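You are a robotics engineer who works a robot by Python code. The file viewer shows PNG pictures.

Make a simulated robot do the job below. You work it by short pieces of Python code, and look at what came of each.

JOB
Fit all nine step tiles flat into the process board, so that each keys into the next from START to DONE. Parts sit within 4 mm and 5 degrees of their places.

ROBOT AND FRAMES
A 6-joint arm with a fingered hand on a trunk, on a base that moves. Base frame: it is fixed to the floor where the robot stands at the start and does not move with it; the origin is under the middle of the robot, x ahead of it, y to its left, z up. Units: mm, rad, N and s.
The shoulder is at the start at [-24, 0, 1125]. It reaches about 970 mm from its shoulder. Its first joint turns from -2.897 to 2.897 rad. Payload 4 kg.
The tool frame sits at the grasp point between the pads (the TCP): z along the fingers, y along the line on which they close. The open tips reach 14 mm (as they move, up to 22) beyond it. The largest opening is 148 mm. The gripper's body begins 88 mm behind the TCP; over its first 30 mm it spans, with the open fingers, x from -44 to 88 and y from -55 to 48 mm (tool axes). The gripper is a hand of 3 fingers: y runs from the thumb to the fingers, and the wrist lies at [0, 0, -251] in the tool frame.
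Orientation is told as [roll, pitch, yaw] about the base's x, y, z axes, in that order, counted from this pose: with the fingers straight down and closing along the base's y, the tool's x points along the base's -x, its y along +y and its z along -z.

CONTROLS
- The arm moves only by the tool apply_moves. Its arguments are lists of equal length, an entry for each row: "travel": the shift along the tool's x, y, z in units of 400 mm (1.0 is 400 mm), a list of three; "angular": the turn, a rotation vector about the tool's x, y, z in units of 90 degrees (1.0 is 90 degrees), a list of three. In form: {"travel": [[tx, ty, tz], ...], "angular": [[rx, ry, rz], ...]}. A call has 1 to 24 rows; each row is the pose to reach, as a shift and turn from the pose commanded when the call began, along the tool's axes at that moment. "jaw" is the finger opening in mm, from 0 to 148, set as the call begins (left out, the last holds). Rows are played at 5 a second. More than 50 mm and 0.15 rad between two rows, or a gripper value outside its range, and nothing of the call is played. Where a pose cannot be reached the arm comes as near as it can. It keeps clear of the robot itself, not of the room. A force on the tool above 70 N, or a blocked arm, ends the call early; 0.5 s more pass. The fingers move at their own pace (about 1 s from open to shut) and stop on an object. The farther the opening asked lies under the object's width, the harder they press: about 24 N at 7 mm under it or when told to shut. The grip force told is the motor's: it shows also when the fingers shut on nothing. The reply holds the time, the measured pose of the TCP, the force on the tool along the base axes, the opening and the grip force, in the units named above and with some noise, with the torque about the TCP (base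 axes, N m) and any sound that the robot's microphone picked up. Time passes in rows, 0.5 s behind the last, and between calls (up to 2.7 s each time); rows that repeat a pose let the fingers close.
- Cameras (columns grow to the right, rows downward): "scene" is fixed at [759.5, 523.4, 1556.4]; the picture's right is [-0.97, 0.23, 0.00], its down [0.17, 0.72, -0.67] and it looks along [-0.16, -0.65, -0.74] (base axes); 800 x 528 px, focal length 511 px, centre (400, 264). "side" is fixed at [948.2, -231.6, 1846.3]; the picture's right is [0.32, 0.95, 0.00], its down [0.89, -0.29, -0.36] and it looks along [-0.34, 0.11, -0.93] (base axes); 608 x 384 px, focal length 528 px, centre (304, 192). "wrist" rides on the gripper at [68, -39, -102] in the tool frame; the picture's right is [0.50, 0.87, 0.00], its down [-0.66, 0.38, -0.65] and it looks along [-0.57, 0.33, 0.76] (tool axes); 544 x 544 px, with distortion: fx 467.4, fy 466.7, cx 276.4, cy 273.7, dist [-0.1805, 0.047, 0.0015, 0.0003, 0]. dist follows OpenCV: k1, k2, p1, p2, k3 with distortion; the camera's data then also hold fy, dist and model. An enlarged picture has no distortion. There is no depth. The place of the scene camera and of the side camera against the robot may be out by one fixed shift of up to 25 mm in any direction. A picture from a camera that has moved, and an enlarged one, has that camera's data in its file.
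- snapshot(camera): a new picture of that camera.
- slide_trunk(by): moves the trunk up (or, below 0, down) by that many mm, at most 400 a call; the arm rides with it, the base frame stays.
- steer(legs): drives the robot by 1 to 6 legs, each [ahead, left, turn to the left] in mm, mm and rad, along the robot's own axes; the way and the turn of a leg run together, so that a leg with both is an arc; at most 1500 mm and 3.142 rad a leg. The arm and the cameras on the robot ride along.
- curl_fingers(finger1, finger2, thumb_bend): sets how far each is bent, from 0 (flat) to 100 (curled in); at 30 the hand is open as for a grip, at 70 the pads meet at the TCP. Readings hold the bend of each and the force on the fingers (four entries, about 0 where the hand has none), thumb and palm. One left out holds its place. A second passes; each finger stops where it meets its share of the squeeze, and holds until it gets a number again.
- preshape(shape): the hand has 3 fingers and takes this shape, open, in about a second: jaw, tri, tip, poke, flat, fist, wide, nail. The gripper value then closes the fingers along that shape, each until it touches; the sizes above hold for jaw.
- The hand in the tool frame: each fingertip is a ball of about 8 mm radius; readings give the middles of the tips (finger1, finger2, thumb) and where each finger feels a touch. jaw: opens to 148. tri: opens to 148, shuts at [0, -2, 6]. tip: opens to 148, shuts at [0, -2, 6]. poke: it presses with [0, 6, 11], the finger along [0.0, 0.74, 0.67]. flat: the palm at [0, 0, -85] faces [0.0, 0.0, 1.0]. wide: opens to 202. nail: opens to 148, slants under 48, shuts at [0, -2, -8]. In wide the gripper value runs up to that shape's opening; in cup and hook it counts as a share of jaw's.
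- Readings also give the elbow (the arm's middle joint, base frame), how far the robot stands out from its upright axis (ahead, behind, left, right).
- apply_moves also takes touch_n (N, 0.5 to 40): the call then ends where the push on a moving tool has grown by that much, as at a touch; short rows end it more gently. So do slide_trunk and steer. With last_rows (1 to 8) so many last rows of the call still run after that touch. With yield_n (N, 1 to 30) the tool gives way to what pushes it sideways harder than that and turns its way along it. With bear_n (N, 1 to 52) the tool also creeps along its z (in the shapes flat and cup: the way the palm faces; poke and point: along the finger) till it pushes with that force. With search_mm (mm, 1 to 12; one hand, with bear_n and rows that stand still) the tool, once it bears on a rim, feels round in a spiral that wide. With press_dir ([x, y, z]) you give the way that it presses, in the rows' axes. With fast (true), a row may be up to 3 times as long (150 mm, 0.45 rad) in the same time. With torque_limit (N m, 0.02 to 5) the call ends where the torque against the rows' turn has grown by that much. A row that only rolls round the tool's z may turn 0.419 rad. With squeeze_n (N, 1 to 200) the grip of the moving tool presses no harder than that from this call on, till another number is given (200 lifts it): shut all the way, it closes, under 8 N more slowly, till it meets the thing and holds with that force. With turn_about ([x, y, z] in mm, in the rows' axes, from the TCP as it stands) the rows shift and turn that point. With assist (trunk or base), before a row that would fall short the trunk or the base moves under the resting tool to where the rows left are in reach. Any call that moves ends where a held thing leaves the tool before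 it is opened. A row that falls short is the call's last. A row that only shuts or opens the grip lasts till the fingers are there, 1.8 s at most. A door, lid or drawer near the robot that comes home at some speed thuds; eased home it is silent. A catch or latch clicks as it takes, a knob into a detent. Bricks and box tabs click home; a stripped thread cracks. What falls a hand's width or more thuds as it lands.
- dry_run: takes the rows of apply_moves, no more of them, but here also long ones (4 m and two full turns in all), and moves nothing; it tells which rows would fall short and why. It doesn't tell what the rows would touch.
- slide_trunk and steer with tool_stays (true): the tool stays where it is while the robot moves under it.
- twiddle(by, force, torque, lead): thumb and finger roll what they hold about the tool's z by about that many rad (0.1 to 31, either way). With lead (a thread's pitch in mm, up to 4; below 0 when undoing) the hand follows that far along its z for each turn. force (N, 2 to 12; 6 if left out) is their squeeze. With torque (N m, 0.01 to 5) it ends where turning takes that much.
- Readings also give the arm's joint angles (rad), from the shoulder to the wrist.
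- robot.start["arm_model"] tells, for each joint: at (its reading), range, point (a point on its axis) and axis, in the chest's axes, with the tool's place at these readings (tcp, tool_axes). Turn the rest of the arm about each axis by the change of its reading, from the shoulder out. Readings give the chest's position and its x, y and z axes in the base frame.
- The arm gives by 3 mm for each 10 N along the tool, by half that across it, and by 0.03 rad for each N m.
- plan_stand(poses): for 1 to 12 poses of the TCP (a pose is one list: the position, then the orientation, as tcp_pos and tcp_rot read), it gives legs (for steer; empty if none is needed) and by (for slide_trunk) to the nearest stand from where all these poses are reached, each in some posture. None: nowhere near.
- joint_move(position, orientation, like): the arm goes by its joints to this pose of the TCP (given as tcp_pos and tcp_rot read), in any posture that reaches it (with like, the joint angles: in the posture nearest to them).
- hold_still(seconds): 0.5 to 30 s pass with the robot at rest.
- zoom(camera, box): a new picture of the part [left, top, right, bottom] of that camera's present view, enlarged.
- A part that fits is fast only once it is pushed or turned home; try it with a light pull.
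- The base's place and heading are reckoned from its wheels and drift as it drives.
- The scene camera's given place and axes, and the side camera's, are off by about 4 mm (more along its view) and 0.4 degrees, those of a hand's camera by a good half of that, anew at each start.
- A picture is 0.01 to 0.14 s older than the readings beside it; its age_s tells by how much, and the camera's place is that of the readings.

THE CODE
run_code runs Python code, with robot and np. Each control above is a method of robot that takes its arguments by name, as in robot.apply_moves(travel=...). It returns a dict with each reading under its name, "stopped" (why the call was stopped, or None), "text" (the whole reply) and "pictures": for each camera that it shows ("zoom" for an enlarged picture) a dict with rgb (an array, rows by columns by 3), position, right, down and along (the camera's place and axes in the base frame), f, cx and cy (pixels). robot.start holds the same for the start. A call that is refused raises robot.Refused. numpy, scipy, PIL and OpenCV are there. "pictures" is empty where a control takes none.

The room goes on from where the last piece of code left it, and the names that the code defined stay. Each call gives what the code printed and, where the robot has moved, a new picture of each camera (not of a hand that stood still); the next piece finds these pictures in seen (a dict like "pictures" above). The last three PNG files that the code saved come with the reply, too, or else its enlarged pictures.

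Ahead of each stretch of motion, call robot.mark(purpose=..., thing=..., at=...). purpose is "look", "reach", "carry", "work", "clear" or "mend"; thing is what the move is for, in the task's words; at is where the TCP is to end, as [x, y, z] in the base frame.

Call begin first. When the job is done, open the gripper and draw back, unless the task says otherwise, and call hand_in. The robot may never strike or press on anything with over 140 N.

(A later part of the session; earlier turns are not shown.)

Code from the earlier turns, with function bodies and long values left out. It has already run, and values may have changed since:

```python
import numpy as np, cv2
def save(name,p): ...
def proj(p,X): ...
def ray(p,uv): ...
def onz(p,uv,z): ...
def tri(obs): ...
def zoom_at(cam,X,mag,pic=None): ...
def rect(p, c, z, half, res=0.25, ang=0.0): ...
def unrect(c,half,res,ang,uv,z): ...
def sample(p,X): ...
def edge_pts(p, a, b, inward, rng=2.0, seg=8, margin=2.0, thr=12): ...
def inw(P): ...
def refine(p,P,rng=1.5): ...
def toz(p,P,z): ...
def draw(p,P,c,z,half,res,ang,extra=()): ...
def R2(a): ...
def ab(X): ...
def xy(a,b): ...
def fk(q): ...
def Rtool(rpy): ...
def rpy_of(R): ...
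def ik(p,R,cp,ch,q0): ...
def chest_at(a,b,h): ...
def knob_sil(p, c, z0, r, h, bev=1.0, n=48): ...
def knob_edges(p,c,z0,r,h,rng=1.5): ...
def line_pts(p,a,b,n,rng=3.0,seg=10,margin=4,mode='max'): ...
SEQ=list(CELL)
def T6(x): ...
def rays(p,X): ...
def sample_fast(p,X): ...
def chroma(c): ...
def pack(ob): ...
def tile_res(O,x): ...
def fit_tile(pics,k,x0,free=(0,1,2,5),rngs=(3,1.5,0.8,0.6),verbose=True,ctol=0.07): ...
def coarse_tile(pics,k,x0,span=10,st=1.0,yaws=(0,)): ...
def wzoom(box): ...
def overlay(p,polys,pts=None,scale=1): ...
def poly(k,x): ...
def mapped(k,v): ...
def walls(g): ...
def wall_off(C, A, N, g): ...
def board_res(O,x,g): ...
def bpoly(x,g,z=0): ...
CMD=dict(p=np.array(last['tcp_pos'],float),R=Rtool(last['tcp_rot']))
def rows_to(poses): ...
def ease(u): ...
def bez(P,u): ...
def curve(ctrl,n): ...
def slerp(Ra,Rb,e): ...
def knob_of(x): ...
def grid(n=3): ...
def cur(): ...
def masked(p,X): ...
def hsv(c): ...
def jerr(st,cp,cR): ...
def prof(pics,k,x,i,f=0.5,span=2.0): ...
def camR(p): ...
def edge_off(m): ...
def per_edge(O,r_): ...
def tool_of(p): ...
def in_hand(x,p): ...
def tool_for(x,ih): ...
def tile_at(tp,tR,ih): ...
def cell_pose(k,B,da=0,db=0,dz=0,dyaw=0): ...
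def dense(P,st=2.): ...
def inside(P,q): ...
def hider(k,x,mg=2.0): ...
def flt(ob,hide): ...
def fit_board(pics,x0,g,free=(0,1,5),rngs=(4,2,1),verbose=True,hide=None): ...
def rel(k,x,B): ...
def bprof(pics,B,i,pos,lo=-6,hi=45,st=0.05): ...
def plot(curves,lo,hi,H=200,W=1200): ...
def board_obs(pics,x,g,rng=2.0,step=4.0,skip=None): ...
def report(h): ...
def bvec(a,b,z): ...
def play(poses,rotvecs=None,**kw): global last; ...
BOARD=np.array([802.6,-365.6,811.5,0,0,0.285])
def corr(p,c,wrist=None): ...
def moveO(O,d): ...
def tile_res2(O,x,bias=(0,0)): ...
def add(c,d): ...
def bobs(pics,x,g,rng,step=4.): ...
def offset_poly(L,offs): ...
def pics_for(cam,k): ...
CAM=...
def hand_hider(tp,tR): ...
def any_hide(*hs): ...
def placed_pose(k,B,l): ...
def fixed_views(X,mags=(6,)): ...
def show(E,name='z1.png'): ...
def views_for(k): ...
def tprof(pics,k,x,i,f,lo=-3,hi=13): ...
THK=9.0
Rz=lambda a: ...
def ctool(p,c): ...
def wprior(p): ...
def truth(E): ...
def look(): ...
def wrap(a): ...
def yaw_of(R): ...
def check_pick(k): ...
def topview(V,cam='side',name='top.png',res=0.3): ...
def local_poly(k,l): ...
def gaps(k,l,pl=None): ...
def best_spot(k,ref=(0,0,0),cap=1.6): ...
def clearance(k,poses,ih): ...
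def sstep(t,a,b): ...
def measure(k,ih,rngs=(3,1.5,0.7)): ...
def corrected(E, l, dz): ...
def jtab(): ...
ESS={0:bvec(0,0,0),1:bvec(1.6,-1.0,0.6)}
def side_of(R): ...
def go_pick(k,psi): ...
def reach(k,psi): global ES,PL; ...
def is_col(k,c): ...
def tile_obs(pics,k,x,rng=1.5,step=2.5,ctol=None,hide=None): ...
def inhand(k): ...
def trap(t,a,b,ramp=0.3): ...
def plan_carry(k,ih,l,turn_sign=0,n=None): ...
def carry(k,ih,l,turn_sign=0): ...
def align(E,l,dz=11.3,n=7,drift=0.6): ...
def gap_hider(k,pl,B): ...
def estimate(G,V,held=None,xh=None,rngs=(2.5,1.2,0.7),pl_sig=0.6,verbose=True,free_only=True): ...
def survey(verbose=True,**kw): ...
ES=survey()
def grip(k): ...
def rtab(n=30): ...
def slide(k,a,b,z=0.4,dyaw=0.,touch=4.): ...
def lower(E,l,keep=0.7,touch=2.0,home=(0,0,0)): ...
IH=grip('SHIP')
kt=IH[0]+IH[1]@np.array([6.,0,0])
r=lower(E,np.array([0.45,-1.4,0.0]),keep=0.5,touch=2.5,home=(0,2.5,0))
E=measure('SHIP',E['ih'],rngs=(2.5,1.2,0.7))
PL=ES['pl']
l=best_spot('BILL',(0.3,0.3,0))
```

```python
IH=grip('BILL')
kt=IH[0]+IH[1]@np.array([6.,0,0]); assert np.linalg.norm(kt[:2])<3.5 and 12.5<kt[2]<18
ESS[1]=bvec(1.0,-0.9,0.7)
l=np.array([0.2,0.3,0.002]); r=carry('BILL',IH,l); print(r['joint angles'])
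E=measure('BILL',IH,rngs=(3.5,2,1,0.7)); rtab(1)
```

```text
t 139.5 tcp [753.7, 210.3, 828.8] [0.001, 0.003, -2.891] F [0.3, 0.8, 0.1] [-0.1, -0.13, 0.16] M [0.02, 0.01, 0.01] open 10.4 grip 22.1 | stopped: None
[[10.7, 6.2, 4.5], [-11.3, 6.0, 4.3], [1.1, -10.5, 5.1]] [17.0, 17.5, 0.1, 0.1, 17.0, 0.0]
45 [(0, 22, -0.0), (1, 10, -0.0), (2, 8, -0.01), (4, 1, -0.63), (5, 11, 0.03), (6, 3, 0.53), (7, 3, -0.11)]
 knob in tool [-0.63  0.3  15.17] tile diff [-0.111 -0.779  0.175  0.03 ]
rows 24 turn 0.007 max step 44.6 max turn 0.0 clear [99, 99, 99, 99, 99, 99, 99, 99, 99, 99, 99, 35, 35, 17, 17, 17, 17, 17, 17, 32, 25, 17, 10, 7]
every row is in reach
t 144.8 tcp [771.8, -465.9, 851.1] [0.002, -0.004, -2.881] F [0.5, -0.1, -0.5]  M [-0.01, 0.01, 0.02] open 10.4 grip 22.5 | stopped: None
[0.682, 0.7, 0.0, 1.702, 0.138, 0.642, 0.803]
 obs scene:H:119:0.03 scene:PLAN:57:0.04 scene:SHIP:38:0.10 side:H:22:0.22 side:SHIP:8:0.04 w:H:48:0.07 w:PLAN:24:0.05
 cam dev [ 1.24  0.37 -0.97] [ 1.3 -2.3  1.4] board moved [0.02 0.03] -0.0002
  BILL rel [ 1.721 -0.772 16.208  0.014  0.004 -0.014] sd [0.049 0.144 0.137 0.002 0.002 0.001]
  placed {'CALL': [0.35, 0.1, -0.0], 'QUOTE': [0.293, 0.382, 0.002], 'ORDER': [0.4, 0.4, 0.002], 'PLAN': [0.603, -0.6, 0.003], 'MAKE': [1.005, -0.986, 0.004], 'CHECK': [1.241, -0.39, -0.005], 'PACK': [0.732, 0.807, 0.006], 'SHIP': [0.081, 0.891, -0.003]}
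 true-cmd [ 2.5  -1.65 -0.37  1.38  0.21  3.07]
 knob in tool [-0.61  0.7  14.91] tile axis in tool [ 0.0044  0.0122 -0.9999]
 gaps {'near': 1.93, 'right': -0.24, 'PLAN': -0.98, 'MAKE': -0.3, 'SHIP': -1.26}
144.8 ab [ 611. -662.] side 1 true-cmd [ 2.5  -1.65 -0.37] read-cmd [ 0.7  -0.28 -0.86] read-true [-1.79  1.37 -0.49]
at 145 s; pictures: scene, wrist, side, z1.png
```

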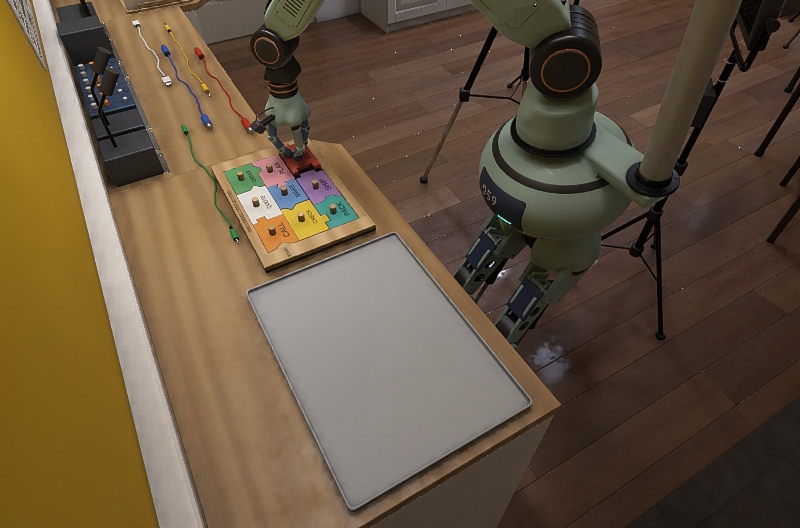

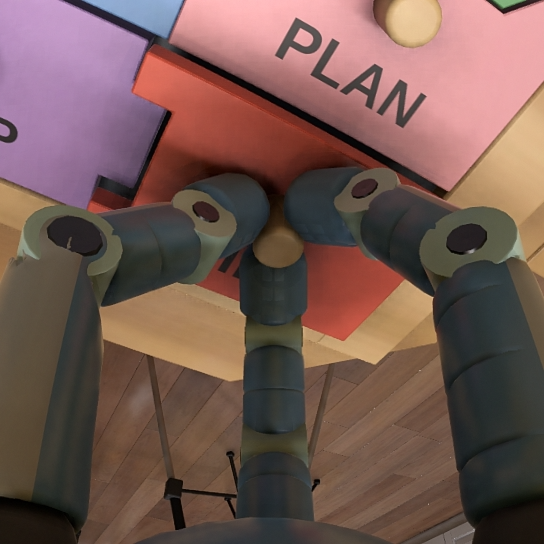

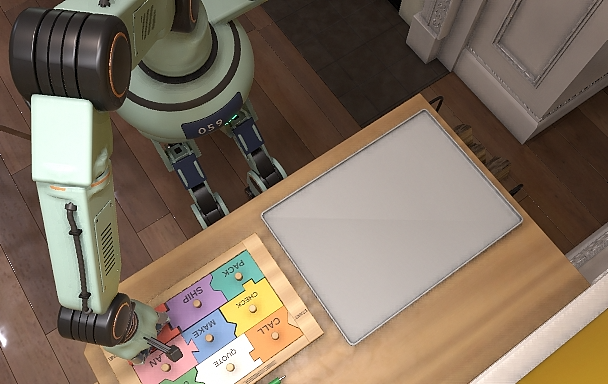

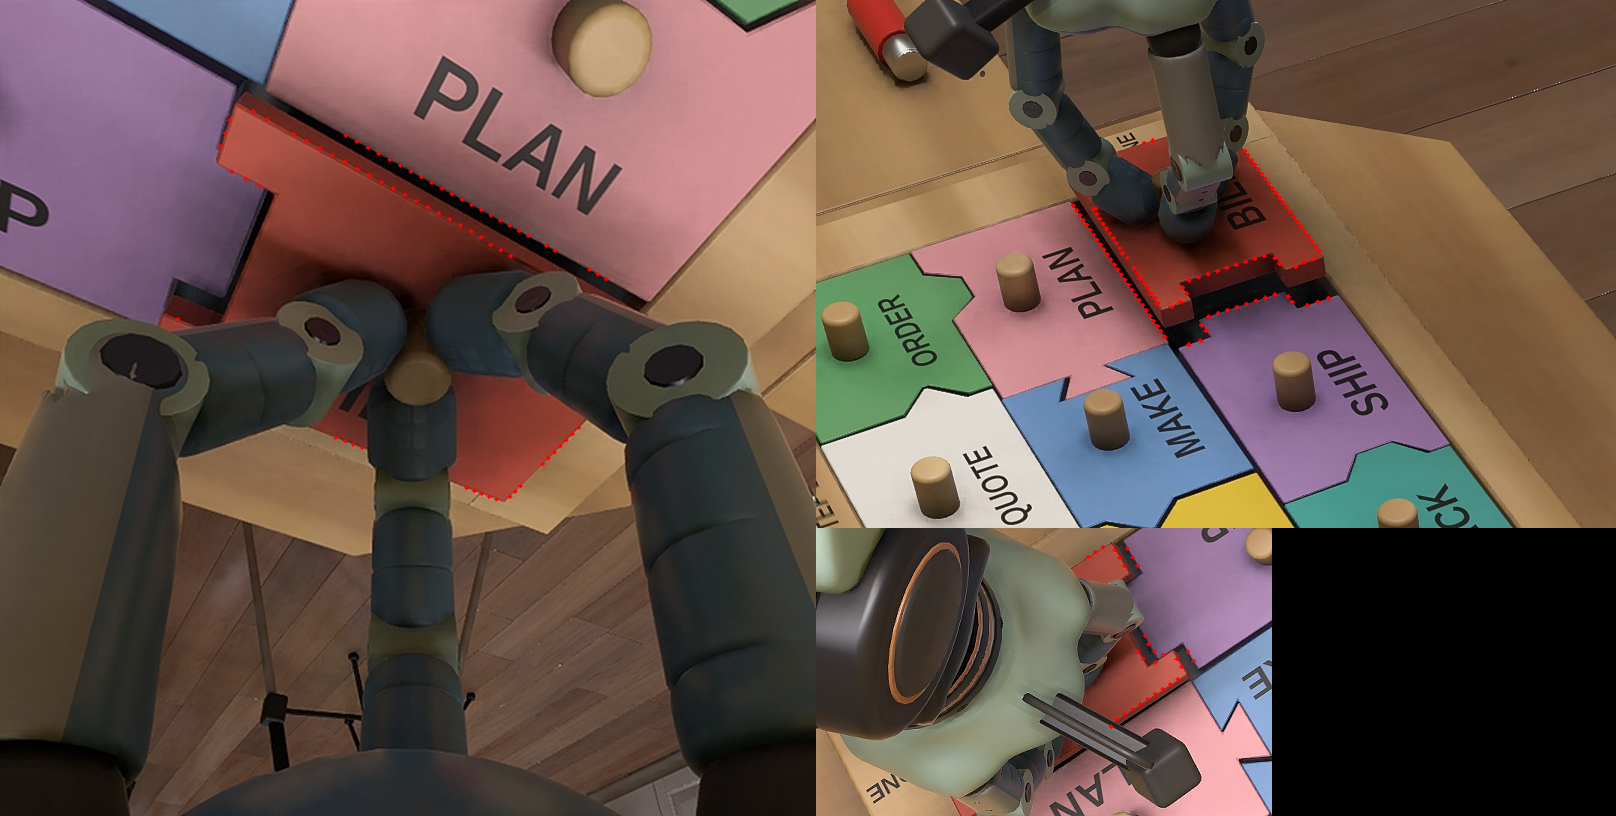

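```python
PL=E['pl']; l=best_spot('BILL',(0.3,0.4,0))
r=align(E,l,dz=11.5,n=8,drift=0.7)
E=measure('BILL',E['ih'],rngs=(2,1,0.7)); rtab(1)
za=wzoom([80,20,280,220]); save('z2.png',np.hstack([overlay(corr(za,E['cw']),[poly('BILL',E['x']),poly('BILL',E['x']-[0,0,THK,0,0,0]),poly('SHIP',placed_pose('SHIP',E['B'],E['pl']['SHIP']))]),za['rgb']]))
```

```text
best [0.136 0.281 0.002] {'near': 0.97, 'right': 1.21, 'PLAN': 1.44, 'MAKE': 2.14, 'SHIP': 1.14}
step [-0.58  0.59 -5.46] 0.0168
t 146.5 tcp [768.7, -465.9, 847.2] [0.0, -0.001, -2.872] F [0.3, 0.2, -0.5]  M [0.02, -0.02, 0.02] open 10.5 grip 23.8 | stopped: None
 obs scene:H:127:0.05 scene:PLAN:57:0.03 scene:SHIP:32:0.09 side:H:16:0.57 side:PLAN:12:0.03 side:SHIP:6:0.06 w:H:58:0.05 w:PLAN:28:0.03 w:SHIP:3:0.03
 cam dev [ 0.59  0.68 -0.41] [ 1.3 -0.4 -0.1] board moved [-0.01  0.01] -0.0
  BILL rel [ 0.224  0.742 11.75   0.011  0.015  0.005] sd [0.049 0.22  0.174 0.002 0.002 0.001]
  placed {'CALL': [0.35, 0.1, -0.0], 'QUOTE': [0.293, 0.382, 0.002], 'ORDER': [0.4, 0.4, 0.002], 'PLAN': [0.643, -0.6, 0.003], 'MAKE': [1.005, -0.986, 0.004], 'CHECK': [1.241, -0.39, -0.005], 'PACK': [0.732, 0.807, 0.006], 'SHIP': [0.018, 0.918, -0.005]}
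 true-cmd [ 1.34 -0.79  0.3   0.12  3.22 -4.82]
 knob in tool [-0.36  0.54 14.65] tile axis in tool [ 0.012   0.0106 -0.9999]
 gaps {'near': 0.94, 'right': 1.59, 'PLAN': 1.33, 'MAKE': 2.16, 'SHIP': 0.87}
146.5 ab [ 610. -661.] side 1 true-cmd [ 1.34 -0.79  0.3 ] read-cmd [-1.7  -0.01  0.69] read-true [-3.04  0.78  0.4 ]
at 147 s; pictures: scene, wrist, side, z1.png, z2.png
```

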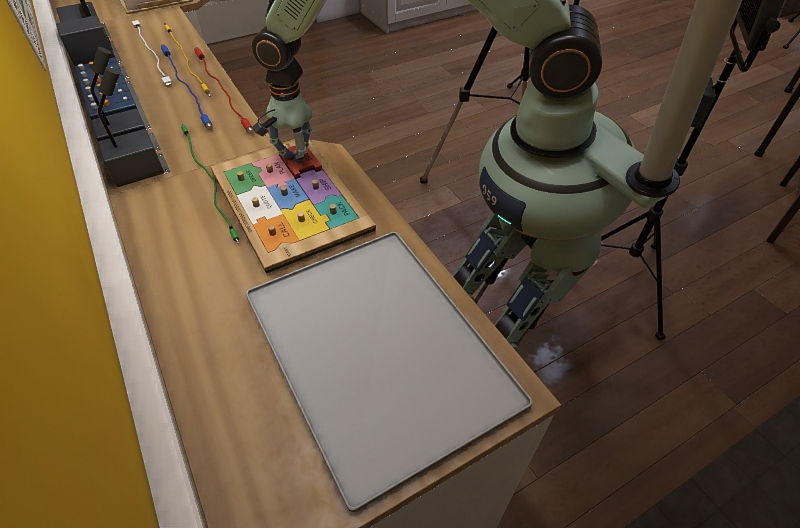

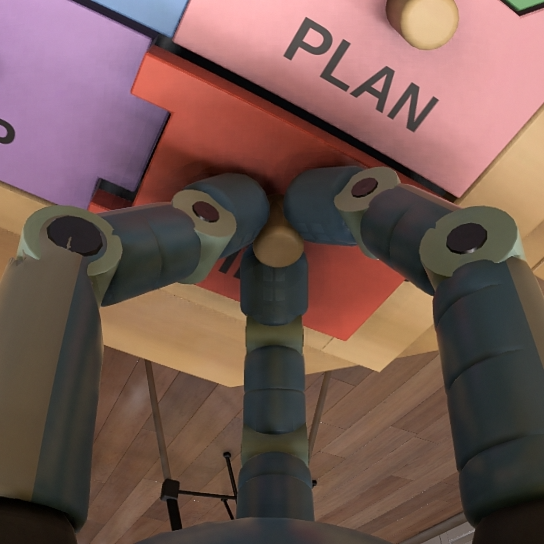

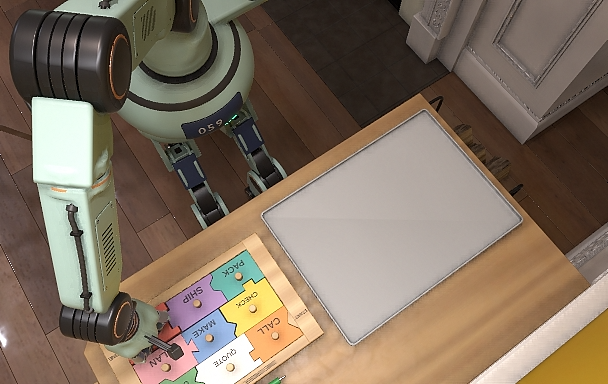

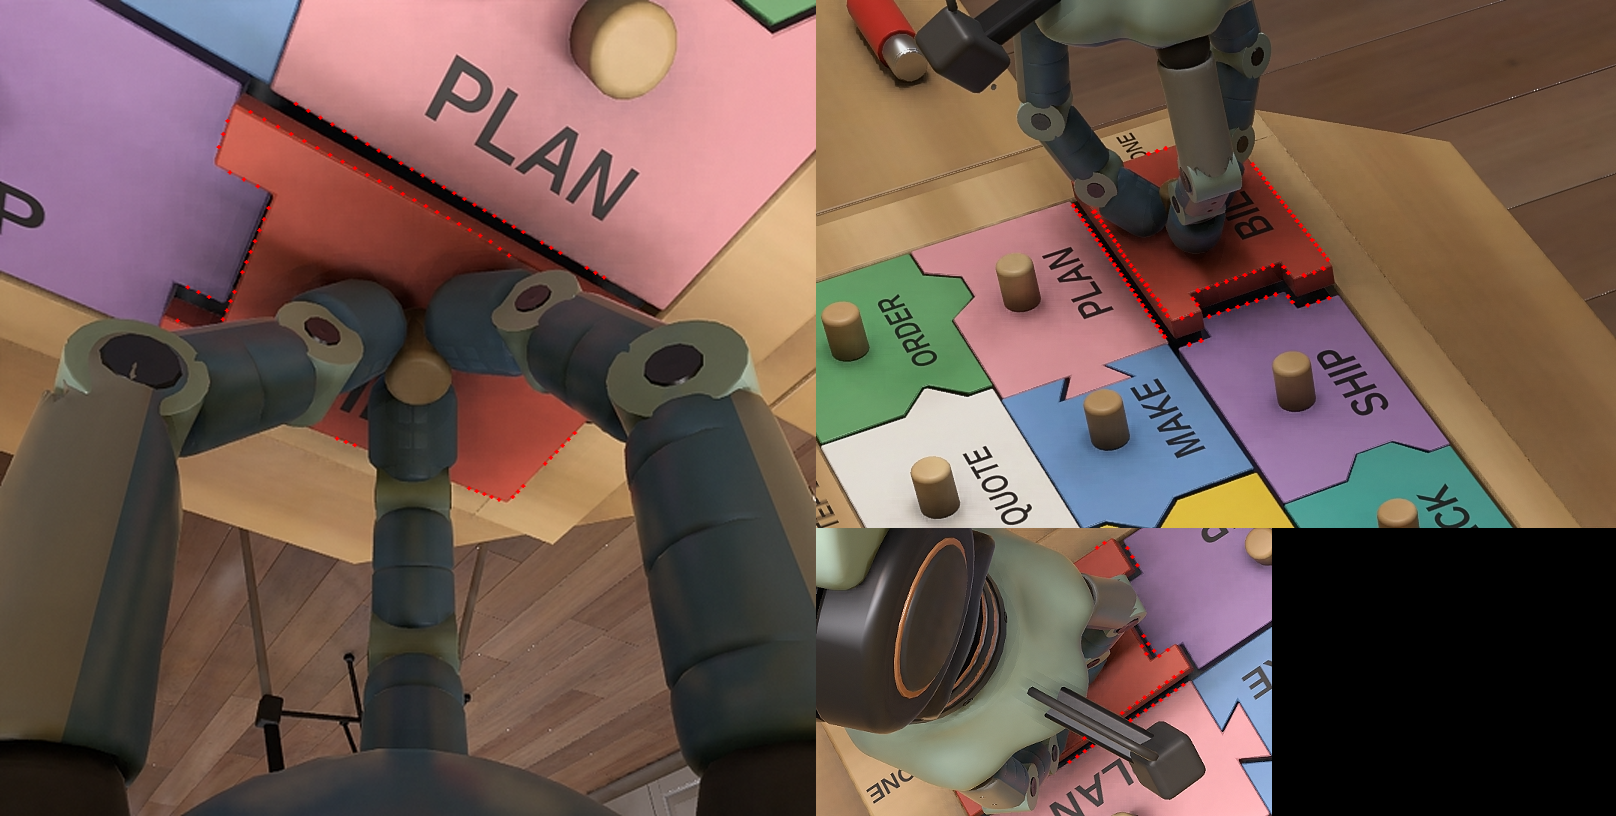

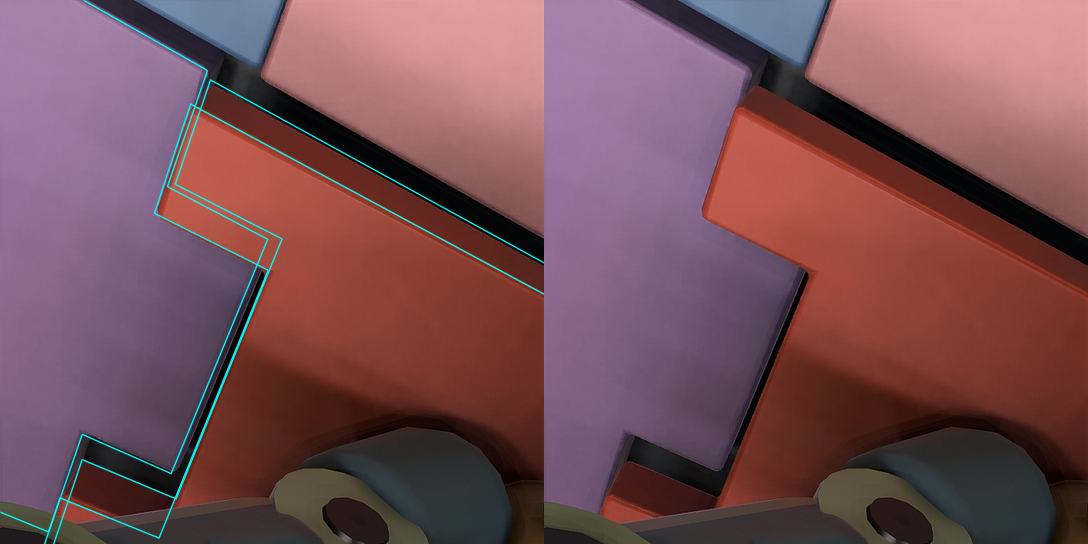

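```python
PL=E['pl']
r=lower(E,np.array([0.2,0.15,0.003]),keep=0.8,touch=2.5)
E=measure('BILL',E['ih'],rngs=(2.5,1.2,0.7)); rtab(1)
```

```text
step [  0.05  -0.58 -11.83] -0.0016
t 149.5 tcp [769.4, -466.2, 834.1] [0.0, -0.001, -2.872] F [-0.4, 0.9, -0.7]  M [0.0, -0.05, 0.0] open 10.5 grip 23.5 | stopped: stopped in row 10: the force on the tool changed by as much as was asked; the commanded pose now lies on the row's line, as far along as the tool got
went down 12.4 of 11.8
 obs scene:H:136:0.06 side:H:14:0.10 side:SHIP:9:0.07 w:H:58:0.03 w:SHIP:3:0.03
 cam dev [ 2.06  0.23 -0.71] [ 0.6 -1.8  0.5] board moved [0.11 0.03] 0.0001
  BILL rel [ 0.7   -1.421 -0.714 -0.     0.004  0.009] sd [0.058 0.455 0.333 0.002 0.002 0.001]
  placed {'CALL': [0.35, 0.1, -0.0], 'QUOTE': [0.293, 0.382, 0.002], 'ORDER': [0.4, 0.4, 0.002], 'PLAN': [0.643, -0.6, 0.003], 'MAKE': [1.005, -0.986, 0.004], 'CHECK': [1.241, -0.39, -0.005], 'PACK': [0.732, 0.807, 0.006], 'SHIP': [0.471, 1.046, 0.001]}
 true-cmd [ 1.81 -2.28  0.25 -0.43  1.99 -3.09]
 knob in tool [-0.29  0.57 14.58] tile axis in tool [ 0.0016  0.0003 -1.    ]
 gaps {'near': 1.17, 'right': -0.72, 'PLAN': 0.62, 'MAKE': 1.94, 'SHIP': 1.37}
149.5 ab [ 610. -662.] side 1 true-cmd [ 1.81 -2.28  0.25] read-cmd [-1.15  0.09  0.  ] read-true [-2.96  2.36 -0.25]
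at 149 s; pictures: scene, wrist, side, z1.png
```

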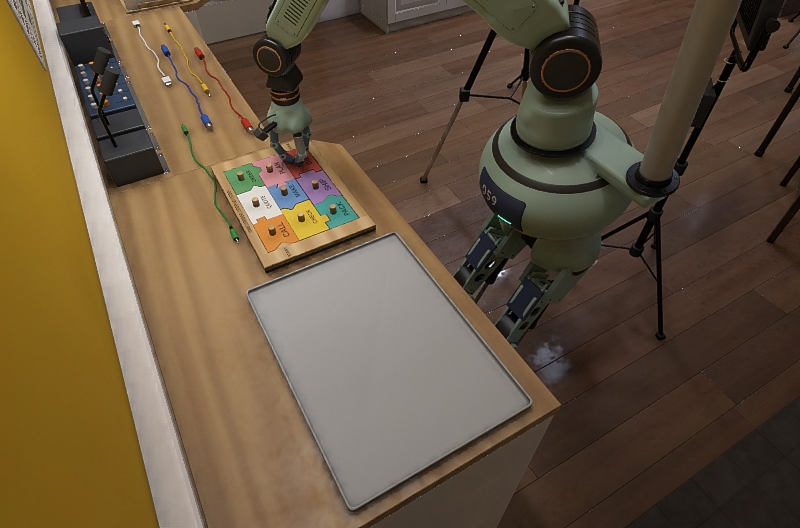

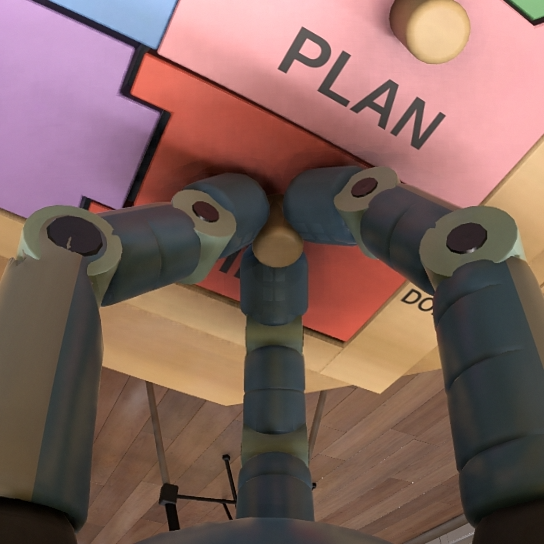

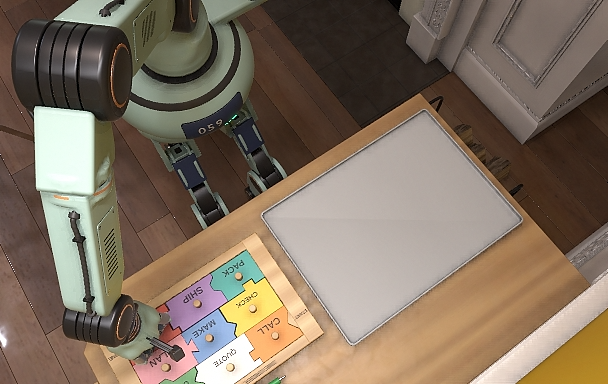

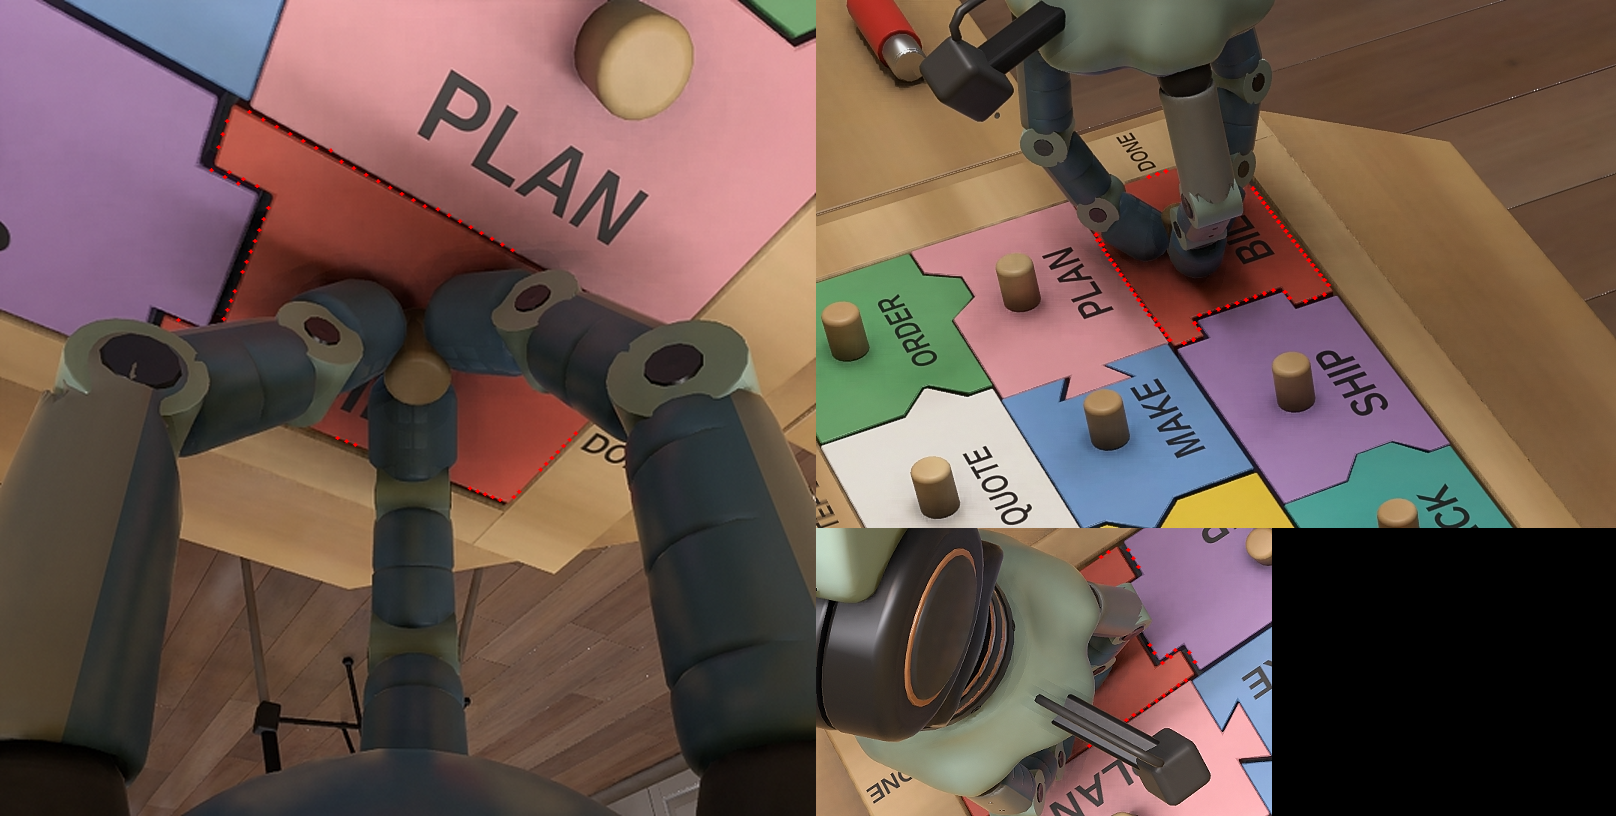

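```python
PL=E['pl']; PL['BILL']=np.array([0.6,-0.5,0.006])
s0,R_=CMD['p'].copy(),CMD['R'].copy(); goal=s0+bvec(-95,15,150)
X,e,L=curve([s0+[0,0,2],s0+[0,0,90],s0+[0,0,120],goal],9)
poses=[(s0+[0,0,0.4],R_),(s0+[0,0,2],R_)]+[(x,R_) for x in X]
tr,an=rows_to(poses); d=robot.dry_run(travel=tr,angular=an)['text']; print(d.split('\n')[0]); assert 'every row is in reach' in d
robot.mark(purpose='clear',thing='step tile BILL',at=goal.tolist())
r=play(poses,jaw=50)
ES=survey(free_only=False); topview(ES['V'],'side','top.png'); topview(ES['V'],'scene','top2.png')
# height and tilt of every tile from both fixed cameras
for k in SEQ:
    x0=placed_pose(k,ES['B'],ES['pl'][k]); c=x0[:3]
    pics=[corr(zoom_at(cam,c-CAM[cam][:3],6),CAM[cam],False) for cam in ('side','scene')]
    x,O=fit_tile(pics,k,x0,free=range(6),rngs=(1.2,0.8),verbose=False); print(k,np.round(rel(k,x,ES['B']),3),len(O['I']))
save('z3.png',zoom_at('scene',BOARD[:3]-CAM['scene'][:3]+[0,0,10],3.6))
```

```text
every row is in reach
t 152.9 tcp [674.1, -476.3, 984.8] [0.0, 0.001, -2.872] F [0.3, 0.3, 0.6]  M [-0.01, 0.01, -0.02] open 48.6 grip 0.1 | stopped: None
 obs side:CALL:116:0.05 side:QUOTE:51:0.08 side:ORDER:43:0.14 side:PLAN:146:0.06 side:MAKE:280:0.10 side:CHECK:217:0.08 side:PACK:121:0.08 side:SHIP:234:0.08 side:BILL:198:0.09 scene:CALL:234:0.11 scene:QUOTE:321:0.07 scene:ORDER:239:0.19 scene:PLAN:306:0.10 scene:MAKE:300:0.08 scene:CHECK:311:0.05 scene:PACK:252:0.05 scene:SHIP:315:0.04 scene:BILL:247:0.07
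 cam dev [0. 0. 0.] [0. 0. 0.] board moved [0.06 0.02] 0.0002
  placed {'CALL': [0.751, 0.081, -0.001], 'QUOTE': [0.721, 0.84, 0.002], 'ORDER': [0.165, 0.657, 0.015], 'PLAN': [0.628, -0.938, 0.003], 'MAKE': [1.056, -1.413, 0.003], 'CHECK': [1.229, 0.05, -0.003], 'PACK': [0.659, 0.798, 0.001], 'SHIP': [0.245, 0.877, 0.001], 'BILL': [0.951, -0.519, 0.009]}
CALL [ 0.673  0.067 -0.387 -0.005 -0.001  0.001] 183
QUOTE [ 0.695  0.714 -0.234 -0.001  0.007  0.002] 149
ORDER [ 0.131  0.759  0.001 -0.014 -0.004  0.018] 136
PLAN [ 0.619 -1.028 -0.064  0.007  0.003  0.001] 208
MAKE [ 1.24  -1.585 -0.717 -0.004  0.047  0.003] 168
CHECK [ 1.272  0.089 -0.018 -0.     0.007 -0.004] 240
PACK [ 0.599  0.699 -0.238 -0.001  0.006  0.001] 213
SHIP [ 0.169  0.725 -0.256 -0.001  0.007  0.001] 233
BILL [ 0.943 -0.663 -0.217 -0.001  0.007  0.009] 233
at 153 s; pictures: scene, wrist, side, top.png, top2.png, z3.png
```

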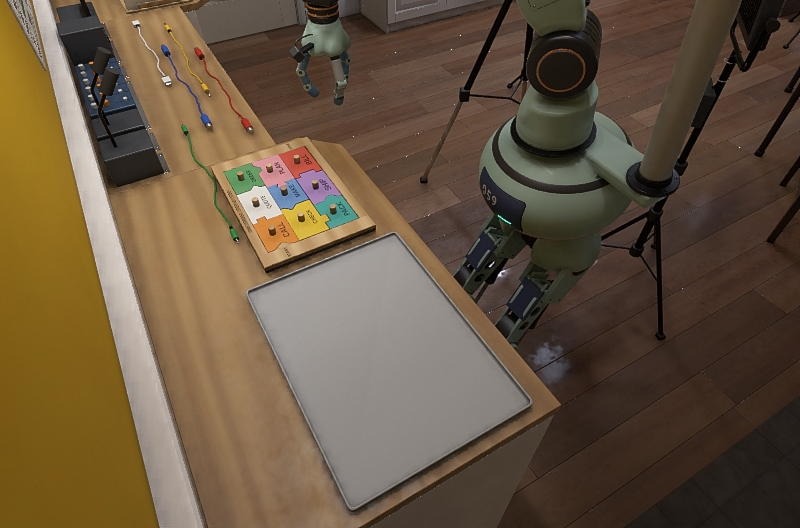

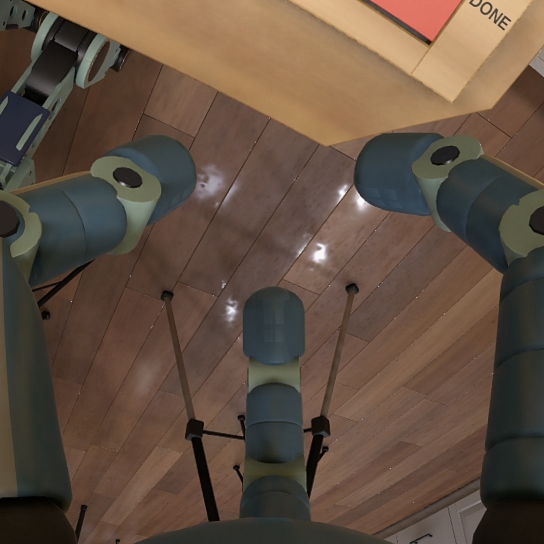

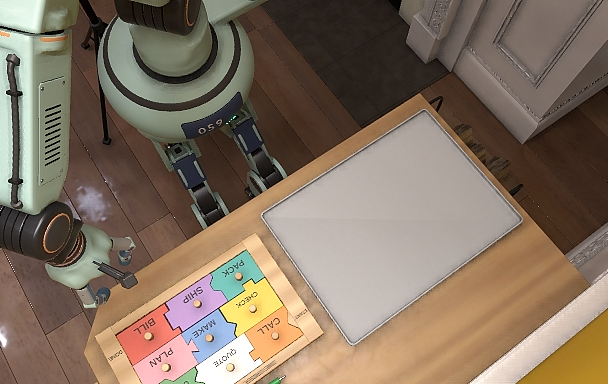

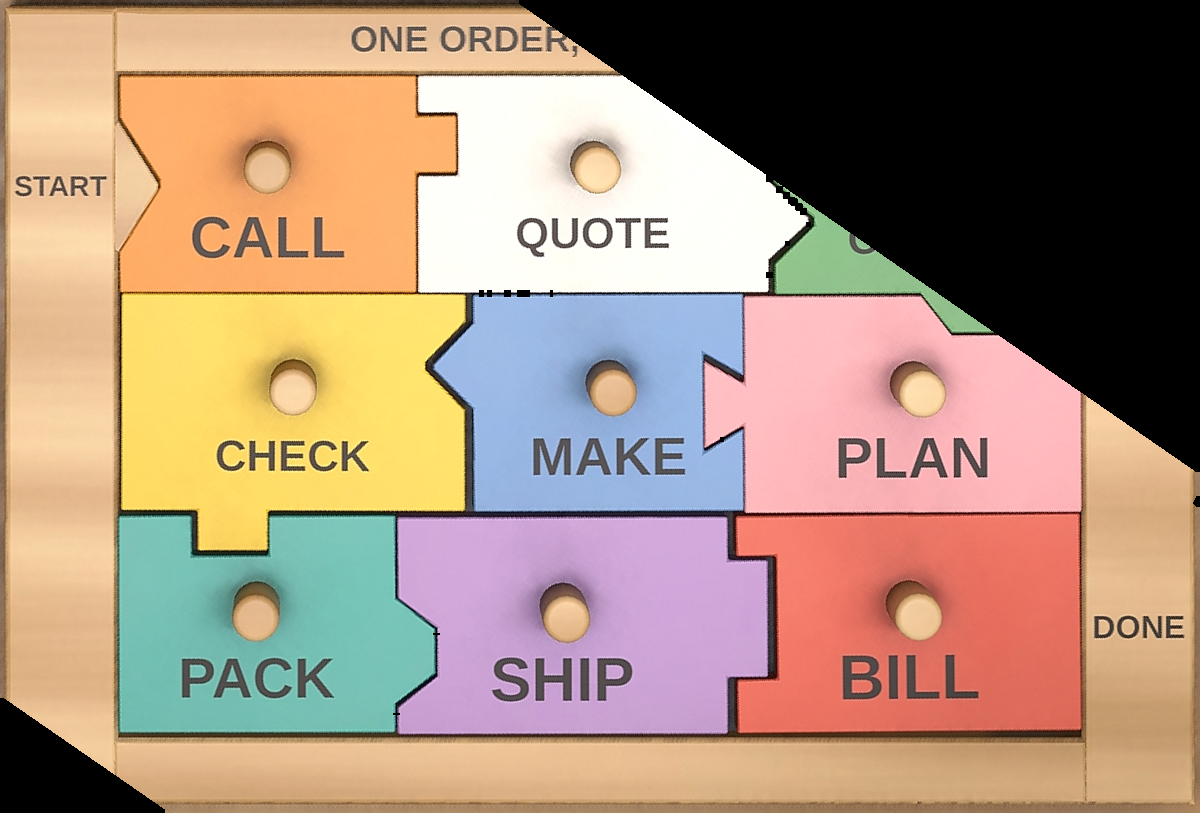

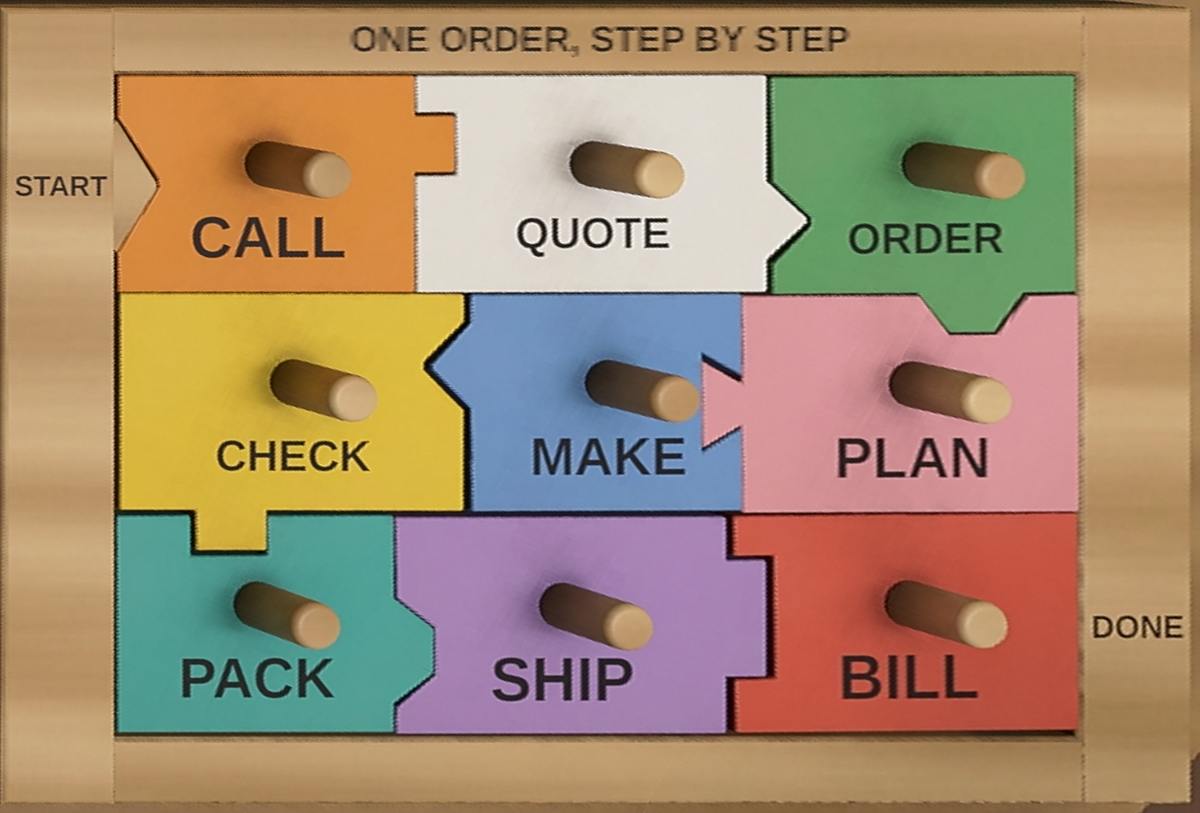

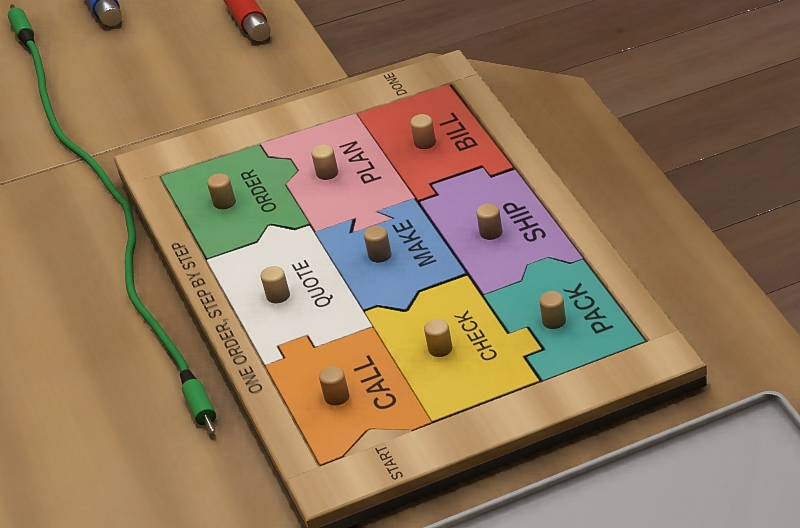

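Request:
hand_in()

```text
Handed in.
```

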